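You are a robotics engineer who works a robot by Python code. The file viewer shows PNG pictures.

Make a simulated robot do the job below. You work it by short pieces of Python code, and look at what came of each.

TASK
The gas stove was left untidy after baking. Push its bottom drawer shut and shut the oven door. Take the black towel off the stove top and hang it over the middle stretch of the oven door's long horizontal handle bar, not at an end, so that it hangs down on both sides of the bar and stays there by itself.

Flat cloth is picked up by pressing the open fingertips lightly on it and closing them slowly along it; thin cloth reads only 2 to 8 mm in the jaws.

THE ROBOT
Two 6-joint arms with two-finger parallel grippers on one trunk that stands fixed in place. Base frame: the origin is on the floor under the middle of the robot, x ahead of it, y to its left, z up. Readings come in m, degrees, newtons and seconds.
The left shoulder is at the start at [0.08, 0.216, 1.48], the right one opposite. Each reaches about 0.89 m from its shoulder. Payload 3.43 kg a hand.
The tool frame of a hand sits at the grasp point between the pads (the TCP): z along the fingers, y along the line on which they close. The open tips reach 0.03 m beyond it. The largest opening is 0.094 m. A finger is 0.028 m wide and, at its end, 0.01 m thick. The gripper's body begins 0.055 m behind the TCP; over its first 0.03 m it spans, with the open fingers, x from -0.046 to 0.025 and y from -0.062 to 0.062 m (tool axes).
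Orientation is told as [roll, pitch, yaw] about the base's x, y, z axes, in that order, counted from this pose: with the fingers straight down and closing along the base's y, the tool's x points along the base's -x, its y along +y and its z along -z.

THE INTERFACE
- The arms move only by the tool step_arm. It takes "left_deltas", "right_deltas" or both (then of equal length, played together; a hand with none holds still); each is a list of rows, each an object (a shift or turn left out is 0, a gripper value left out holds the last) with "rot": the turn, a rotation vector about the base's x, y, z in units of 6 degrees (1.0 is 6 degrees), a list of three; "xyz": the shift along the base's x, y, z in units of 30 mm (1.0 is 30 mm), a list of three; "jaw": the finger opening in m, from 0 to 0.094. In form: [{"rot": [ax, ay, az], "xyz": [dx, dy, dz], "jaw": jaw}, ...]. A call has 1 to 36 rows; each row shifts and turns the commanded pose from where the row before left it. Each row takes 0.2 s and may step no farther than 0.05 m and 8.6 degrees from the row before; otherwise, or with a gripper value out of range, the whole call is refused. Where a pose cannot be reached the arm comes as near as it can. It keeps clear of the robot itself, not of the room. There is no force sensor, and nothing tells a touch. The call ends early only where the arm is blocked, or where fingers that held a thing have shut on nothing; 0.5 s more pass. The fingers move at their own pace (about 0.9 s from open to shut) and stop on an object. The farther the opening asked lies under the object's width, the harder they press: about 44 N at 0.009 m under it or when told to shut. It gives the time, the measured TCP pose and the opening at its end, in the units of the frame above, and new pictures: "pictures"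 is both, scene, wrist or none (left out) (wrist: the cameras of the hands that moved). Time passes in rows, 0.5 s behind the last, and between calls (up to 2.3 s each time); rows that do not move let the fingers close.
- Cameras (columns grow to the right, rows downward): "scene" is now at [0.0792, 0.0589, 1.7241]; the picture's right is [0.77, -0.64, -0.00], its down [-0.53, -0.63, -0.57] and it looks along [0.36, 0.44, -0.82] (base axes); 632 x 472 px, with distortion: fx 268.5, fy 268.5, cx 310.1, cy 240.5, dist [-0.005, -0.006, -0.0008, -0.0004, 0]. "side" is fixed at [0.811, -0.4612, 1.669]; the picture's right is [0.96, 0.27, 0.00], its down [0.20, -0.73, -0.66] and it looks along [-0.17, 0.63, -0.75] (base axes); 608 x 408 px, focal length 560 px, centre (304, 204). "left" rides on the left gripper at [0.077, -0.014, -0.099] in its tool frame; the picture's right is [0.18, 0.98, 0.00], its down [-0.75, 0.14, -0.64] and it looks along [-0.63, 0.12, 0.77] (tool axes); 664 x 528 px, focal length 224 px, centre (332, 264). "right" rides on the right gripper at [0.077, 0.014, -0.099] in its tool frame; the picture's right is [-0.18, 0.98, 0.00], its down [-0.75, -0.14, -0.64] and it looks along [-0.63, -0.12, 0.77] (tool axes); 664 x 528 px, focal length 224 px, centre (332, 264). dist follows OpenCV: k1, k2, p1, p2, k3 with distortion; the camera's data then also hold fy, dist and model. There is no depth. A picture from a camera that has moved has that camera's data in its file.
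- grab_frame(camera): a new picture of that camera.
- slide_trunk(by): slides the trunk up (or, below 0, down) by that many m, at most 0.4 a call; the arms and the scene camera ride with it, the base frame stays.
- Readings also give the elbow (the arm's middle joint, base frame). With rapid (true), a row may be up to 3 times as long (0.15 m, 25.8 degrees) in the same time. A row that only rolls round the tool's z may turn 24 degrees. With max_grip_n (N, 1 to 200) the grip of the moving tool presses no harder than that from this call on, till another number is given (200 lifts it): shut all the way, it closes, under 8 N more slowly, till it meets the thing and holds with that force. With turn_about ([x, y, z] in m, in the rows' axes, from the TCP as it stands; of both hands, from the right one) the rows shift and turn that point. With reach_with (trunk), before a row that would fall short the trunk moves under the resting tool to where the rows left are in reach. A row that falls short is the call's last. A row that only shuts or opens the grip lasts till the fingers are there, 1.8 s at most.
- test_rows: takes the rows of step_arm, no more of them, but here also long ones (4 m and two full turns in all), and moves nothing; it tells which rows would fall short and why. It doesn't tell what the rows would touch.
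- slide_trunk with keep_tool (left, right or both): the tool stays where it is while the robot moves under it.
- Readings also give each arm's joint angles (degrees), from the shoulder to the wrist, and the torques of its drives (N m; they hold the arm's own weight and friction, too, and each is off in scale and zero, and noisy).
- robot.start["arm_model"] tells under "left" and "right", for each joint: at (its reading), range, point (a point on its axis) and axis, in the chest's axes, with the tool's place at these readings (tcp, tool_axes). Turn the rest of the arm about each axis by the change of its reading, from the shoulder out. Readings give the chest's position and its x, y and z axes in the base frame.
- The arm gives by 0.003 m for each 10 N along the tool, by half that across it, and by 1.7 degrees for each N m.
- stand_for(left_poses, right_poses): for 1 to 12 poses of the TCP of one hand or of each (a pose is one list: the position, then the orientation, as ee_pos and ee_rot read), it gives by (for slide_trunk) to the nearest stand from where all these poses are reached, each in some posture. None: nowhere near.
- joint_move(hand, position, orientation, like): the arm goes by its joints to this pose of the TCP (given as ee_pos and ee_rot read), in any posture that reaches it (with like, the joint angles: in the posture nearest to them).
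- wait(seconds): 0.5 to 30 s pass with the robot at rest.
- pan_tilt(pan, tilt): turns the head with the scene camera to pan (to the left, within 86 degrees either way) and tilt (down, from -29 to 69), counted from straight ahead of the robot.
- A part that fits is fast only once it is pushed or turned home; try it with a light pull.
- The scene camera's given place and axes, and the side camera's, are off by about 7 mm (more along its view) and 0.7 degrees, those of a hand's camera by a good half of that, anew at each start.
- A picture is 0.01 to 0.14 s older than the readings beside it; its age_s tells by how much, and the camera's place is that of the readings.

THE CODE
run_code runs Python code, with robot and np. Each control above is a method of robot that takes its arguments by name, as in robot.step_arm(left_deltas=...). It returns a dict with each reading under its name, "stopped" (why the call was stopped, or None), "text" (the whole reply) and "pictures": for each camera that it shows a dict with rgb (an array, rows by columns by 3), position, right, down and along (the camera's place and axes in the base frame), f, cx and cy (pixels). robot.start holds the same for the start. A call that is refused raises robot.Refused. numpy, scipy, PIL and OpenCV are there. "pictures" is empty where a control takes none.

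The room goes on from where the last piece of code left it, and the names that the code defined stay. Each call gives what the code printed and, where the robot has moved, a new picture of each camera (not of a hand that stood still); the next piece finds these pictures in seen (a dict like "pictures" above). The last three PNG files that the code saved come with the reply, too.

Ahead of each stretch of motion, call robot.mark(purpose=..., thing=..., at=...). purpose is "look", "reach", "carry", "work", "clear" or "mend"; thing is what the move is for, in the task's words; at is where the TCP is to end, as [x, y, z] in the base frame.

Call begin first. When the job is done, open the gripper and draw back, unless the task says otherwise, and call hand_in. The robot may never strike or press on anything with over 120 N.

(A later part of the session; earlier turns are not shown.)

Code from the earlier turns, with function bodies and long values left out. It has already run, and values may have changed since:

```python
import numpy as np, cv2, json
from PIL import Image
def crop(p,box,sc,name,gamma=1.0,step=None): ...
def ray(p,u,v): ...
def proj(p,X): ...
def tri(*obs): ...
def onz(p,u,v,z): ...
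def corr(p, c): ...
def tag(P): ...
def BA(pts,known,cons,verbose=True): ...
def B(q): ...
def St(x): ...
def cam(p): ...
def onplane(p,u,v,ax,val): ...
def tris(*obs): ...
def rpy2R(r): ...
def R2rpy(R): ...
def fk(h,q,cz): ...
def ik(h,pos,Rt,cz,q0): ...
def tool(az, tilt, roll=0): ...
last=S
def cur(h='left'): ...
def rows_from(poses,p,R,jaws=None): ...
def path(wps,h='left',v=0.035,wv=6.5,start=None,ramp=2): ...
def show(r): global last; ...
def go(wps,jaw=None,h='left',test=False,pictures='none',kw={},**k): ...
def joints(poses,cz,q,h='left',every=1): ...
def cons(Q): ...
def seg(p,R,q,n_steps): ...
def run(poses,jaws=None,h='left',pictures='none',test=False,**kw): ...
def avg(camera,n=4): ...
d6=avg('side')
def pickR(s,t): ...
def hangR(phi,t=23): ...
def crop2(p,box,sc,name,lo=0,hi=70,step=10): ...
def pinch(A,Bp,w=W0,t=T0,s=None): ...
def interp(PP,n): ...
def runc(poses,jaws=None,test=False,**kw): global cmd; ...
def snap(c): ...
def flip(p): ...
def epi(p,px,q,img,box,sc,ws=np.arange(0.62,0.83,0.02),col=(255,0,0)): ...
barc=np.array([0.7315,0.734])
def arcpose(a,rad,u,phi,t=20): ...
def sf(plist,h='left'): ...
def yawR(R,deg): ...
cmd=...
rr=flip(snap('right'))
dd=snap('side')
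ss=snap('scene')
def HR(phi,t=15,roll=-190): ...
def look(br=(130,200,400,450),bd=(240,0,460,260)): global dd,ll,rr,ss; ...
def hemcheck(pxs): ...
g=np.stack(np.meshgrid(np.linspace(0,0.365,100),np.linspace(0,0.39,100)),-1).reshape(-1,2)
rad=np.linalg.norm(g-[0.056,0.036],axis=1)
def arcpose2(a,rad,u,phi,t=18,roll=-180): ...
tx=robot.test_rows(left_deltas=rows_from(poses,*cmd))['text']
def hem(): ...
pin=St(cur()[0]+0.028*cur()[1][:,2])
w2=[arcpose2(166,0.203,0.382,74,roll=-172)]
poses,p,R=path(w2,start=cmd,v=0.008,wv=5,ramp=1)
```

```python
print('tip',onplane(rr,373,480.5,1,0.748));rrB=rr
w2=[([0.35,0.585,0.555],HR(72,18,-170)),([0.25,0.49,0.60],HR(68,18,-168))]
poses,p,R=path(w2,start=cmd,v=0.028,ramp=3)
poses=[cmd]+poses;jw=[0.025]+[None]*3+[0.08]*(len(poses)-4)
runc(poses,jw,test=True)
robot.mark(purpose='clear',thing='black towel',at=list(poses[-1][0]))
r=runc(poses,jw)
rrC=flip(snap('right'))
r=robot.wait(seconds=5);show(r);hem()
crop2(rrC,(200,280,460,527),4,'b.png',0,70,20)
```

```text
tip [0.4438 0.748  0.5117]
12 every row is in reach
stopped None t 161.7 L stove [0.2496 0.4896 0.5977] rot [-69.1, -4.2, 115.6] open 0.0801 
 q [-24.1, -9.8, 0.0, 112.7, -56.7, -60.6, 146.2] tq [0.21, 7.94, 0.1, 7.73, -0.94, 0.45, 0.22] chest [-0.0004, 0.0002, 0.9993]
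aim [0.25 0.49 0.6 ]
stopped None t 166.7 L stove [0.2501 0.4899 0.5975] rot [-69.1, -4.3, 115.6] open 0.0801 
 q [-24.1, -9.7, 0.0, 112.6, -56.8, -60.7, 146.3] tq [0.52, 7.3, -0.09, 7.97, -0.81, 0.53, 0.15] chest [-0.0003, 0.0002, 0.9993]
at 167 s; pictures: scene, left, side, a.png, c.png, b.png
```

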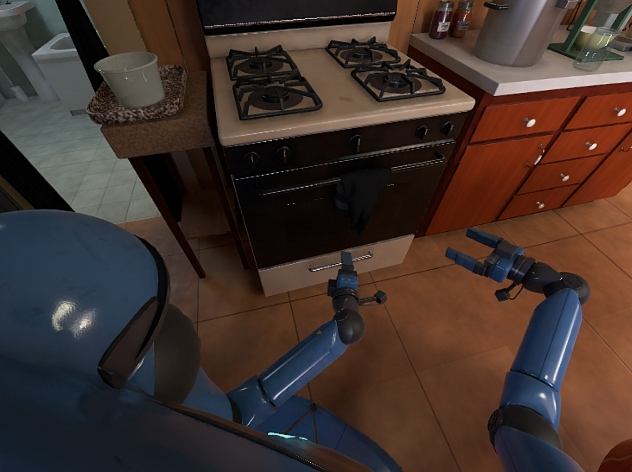

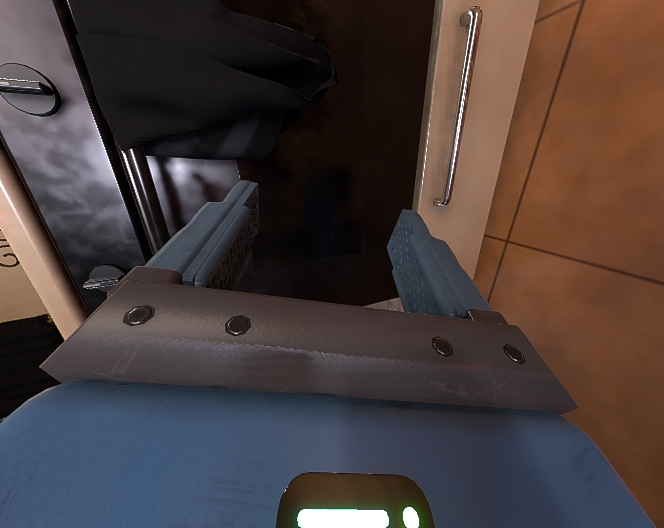

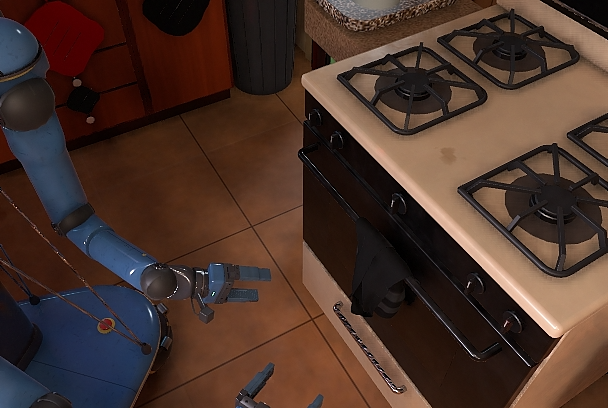

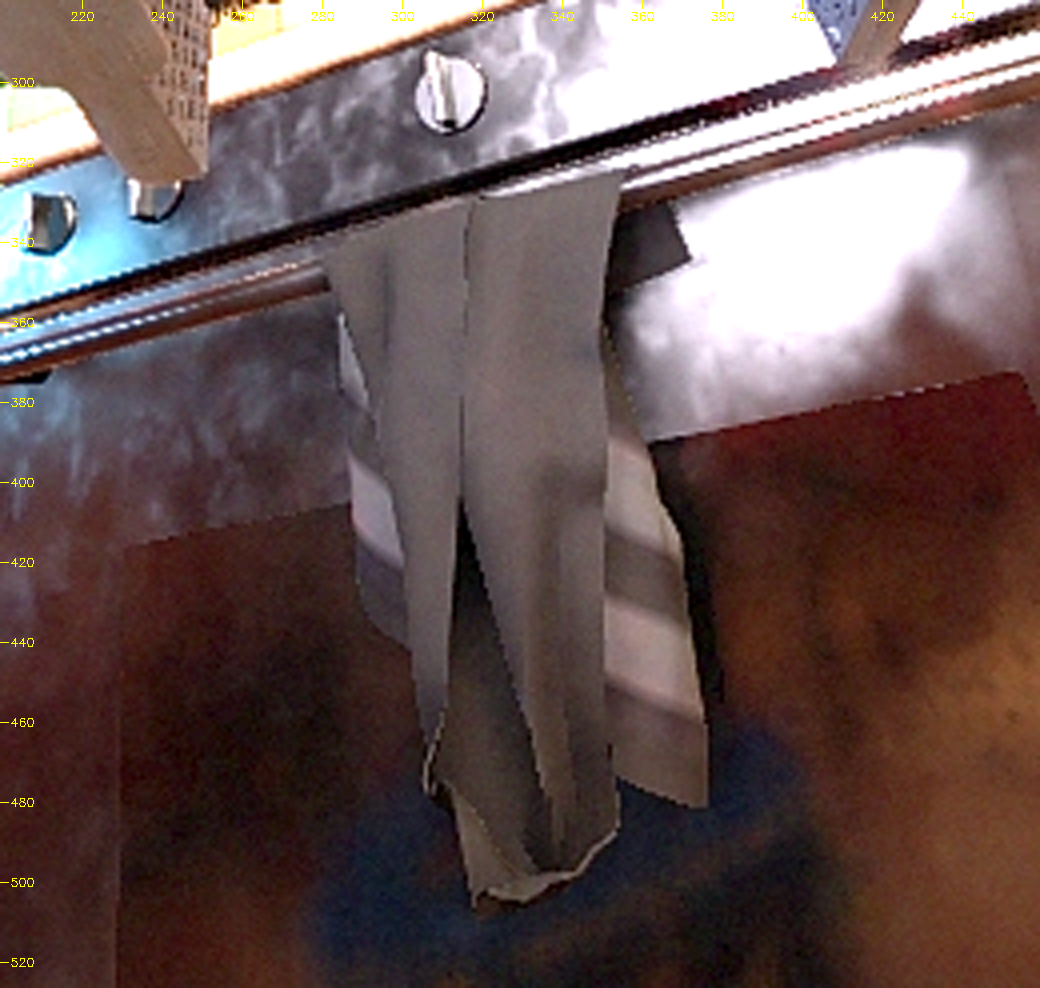

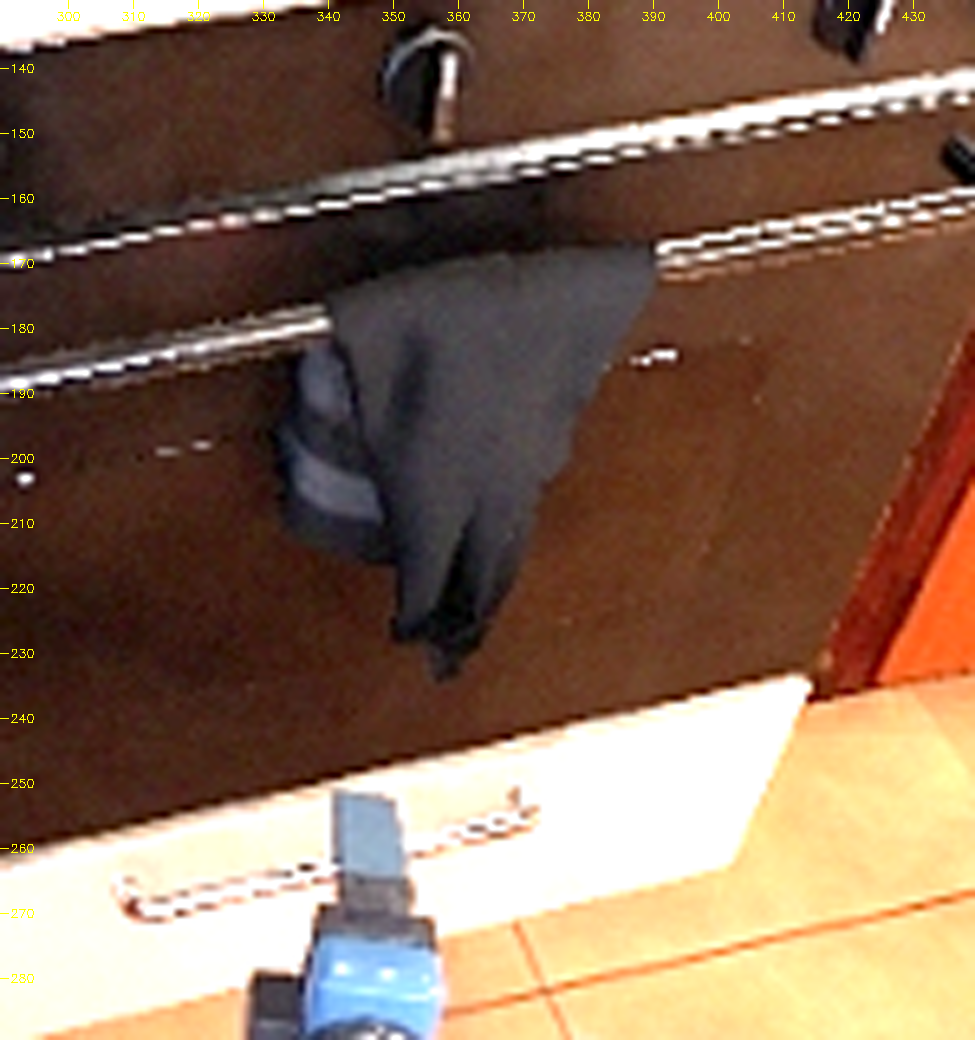

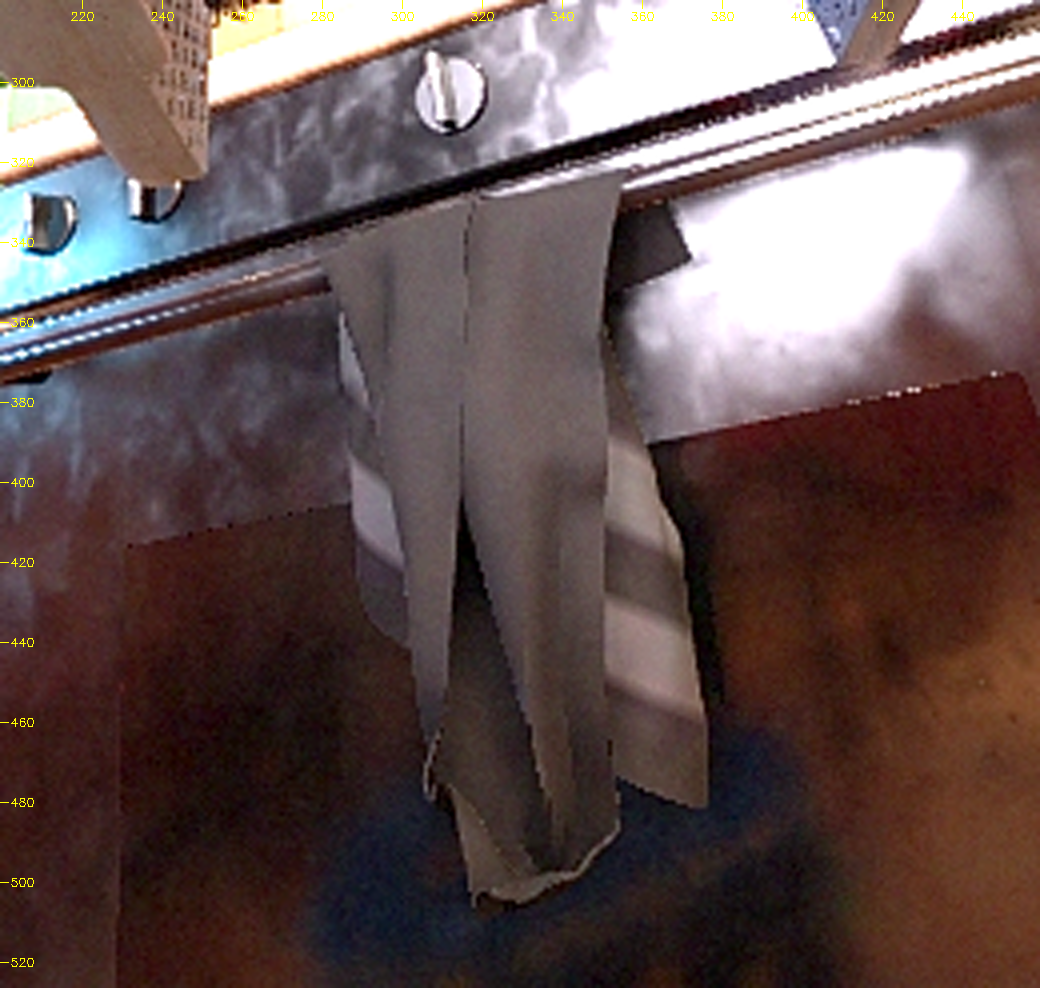

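```python
r=robot.wait(seconds=6);show(r)
rZ=flip(snap('right'));dZ=avg('side',3);sZ=snap('scene')
print('span',onplane(rZ,281,346,1,0.725)[0],onplane(rZ,355,326,1,0.725)[0],'bar 0.062..0.678')
print('back tip',onplane(rZ,376.5,481,1,0.748),'front tip',tris((rZ,319,509),(sZ,357,235)))
crop2(rZ,(200,280,460,527),4,'a.png',0,70,20)
df=np.abs(dZ['rgb']-d6['rgb']).mean(2);Image.fromarray(np.clip(df*8,0,255).astype(np.uint8)).resize((1216,816)).save('b.png')
crop(dZ,(280,90,570,408),3.2,'c.png',0.5,20)
```

```text
stopped None t 172.7 L stove [0.2501 0.4899 0.5976] rot [-69.1, -4.3, 115.6] open 0.0801 
 q [-24.1, -9.7, 0.0, 112.6, -56.8, -60.7, 146.3] tq [0.29, 7.24, -0.18, 8.11, -0.82, 0.53, 0.19] chest [-0.0003, 0.0002, 0.9993]
span 0.3158918558345433 0.4781746919130214 bar 0.062..0.678
back tip [0.4491 0.748  0.5108] front tip (array([0.3818, 0.6792, 0.5082]), [0.0025, 0.0025])
at 173 s; pictures: scene, side, a.png, b.png, c.png
```

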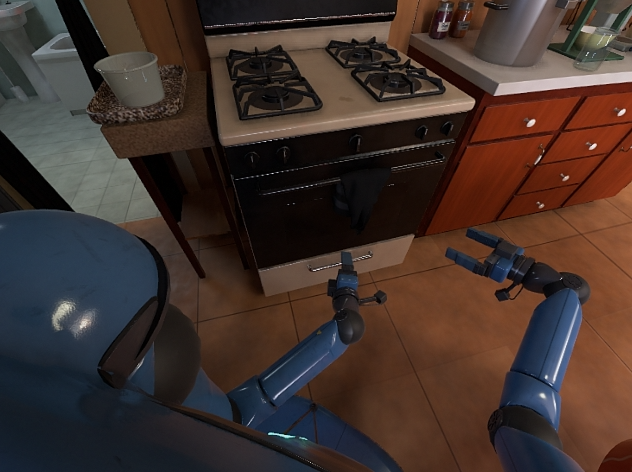

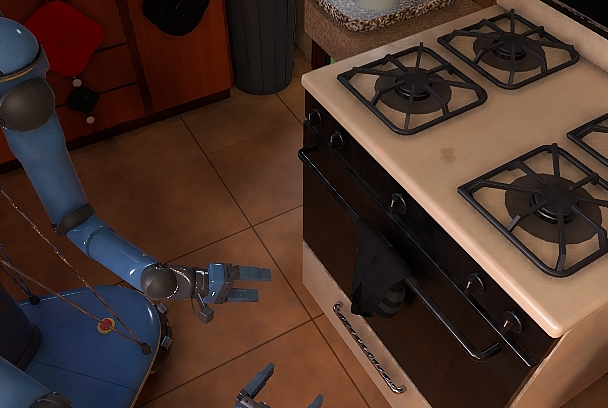

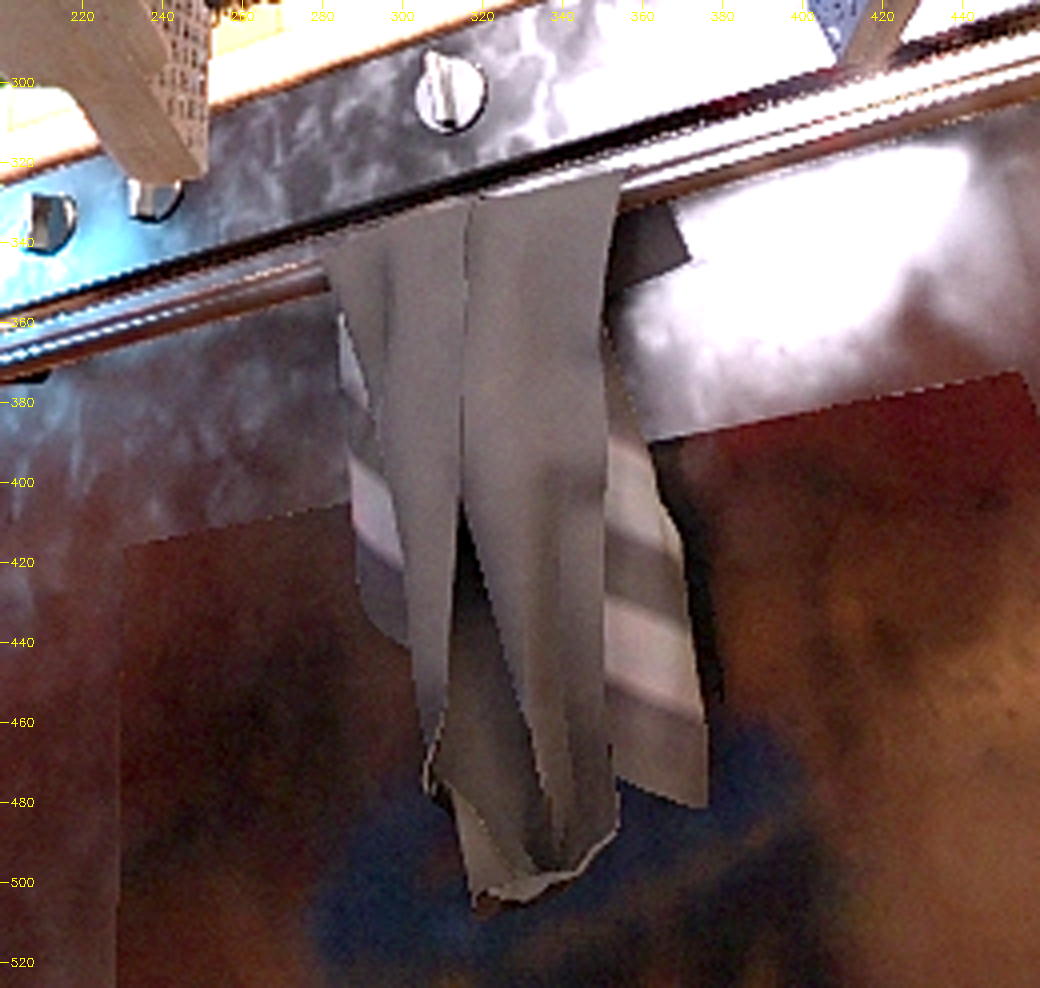

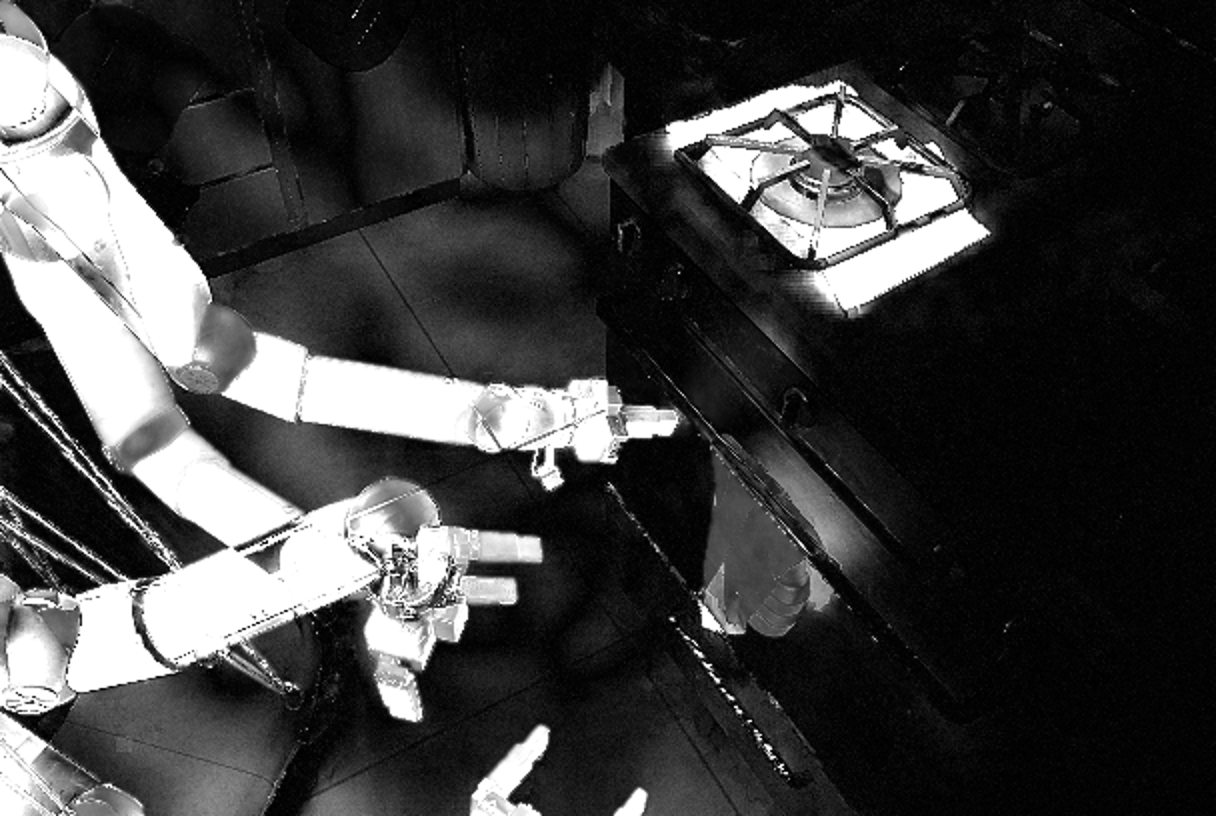

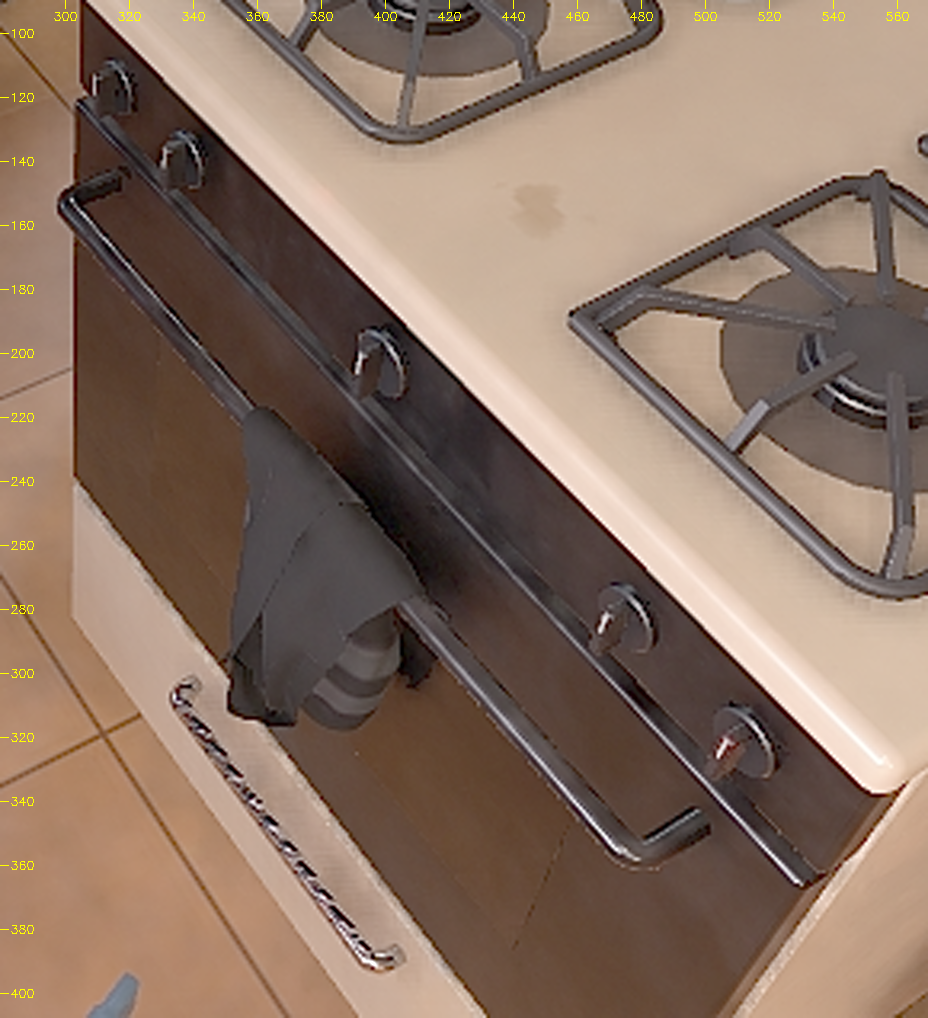

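Request:
hand_in()

```text
Handed in.
```

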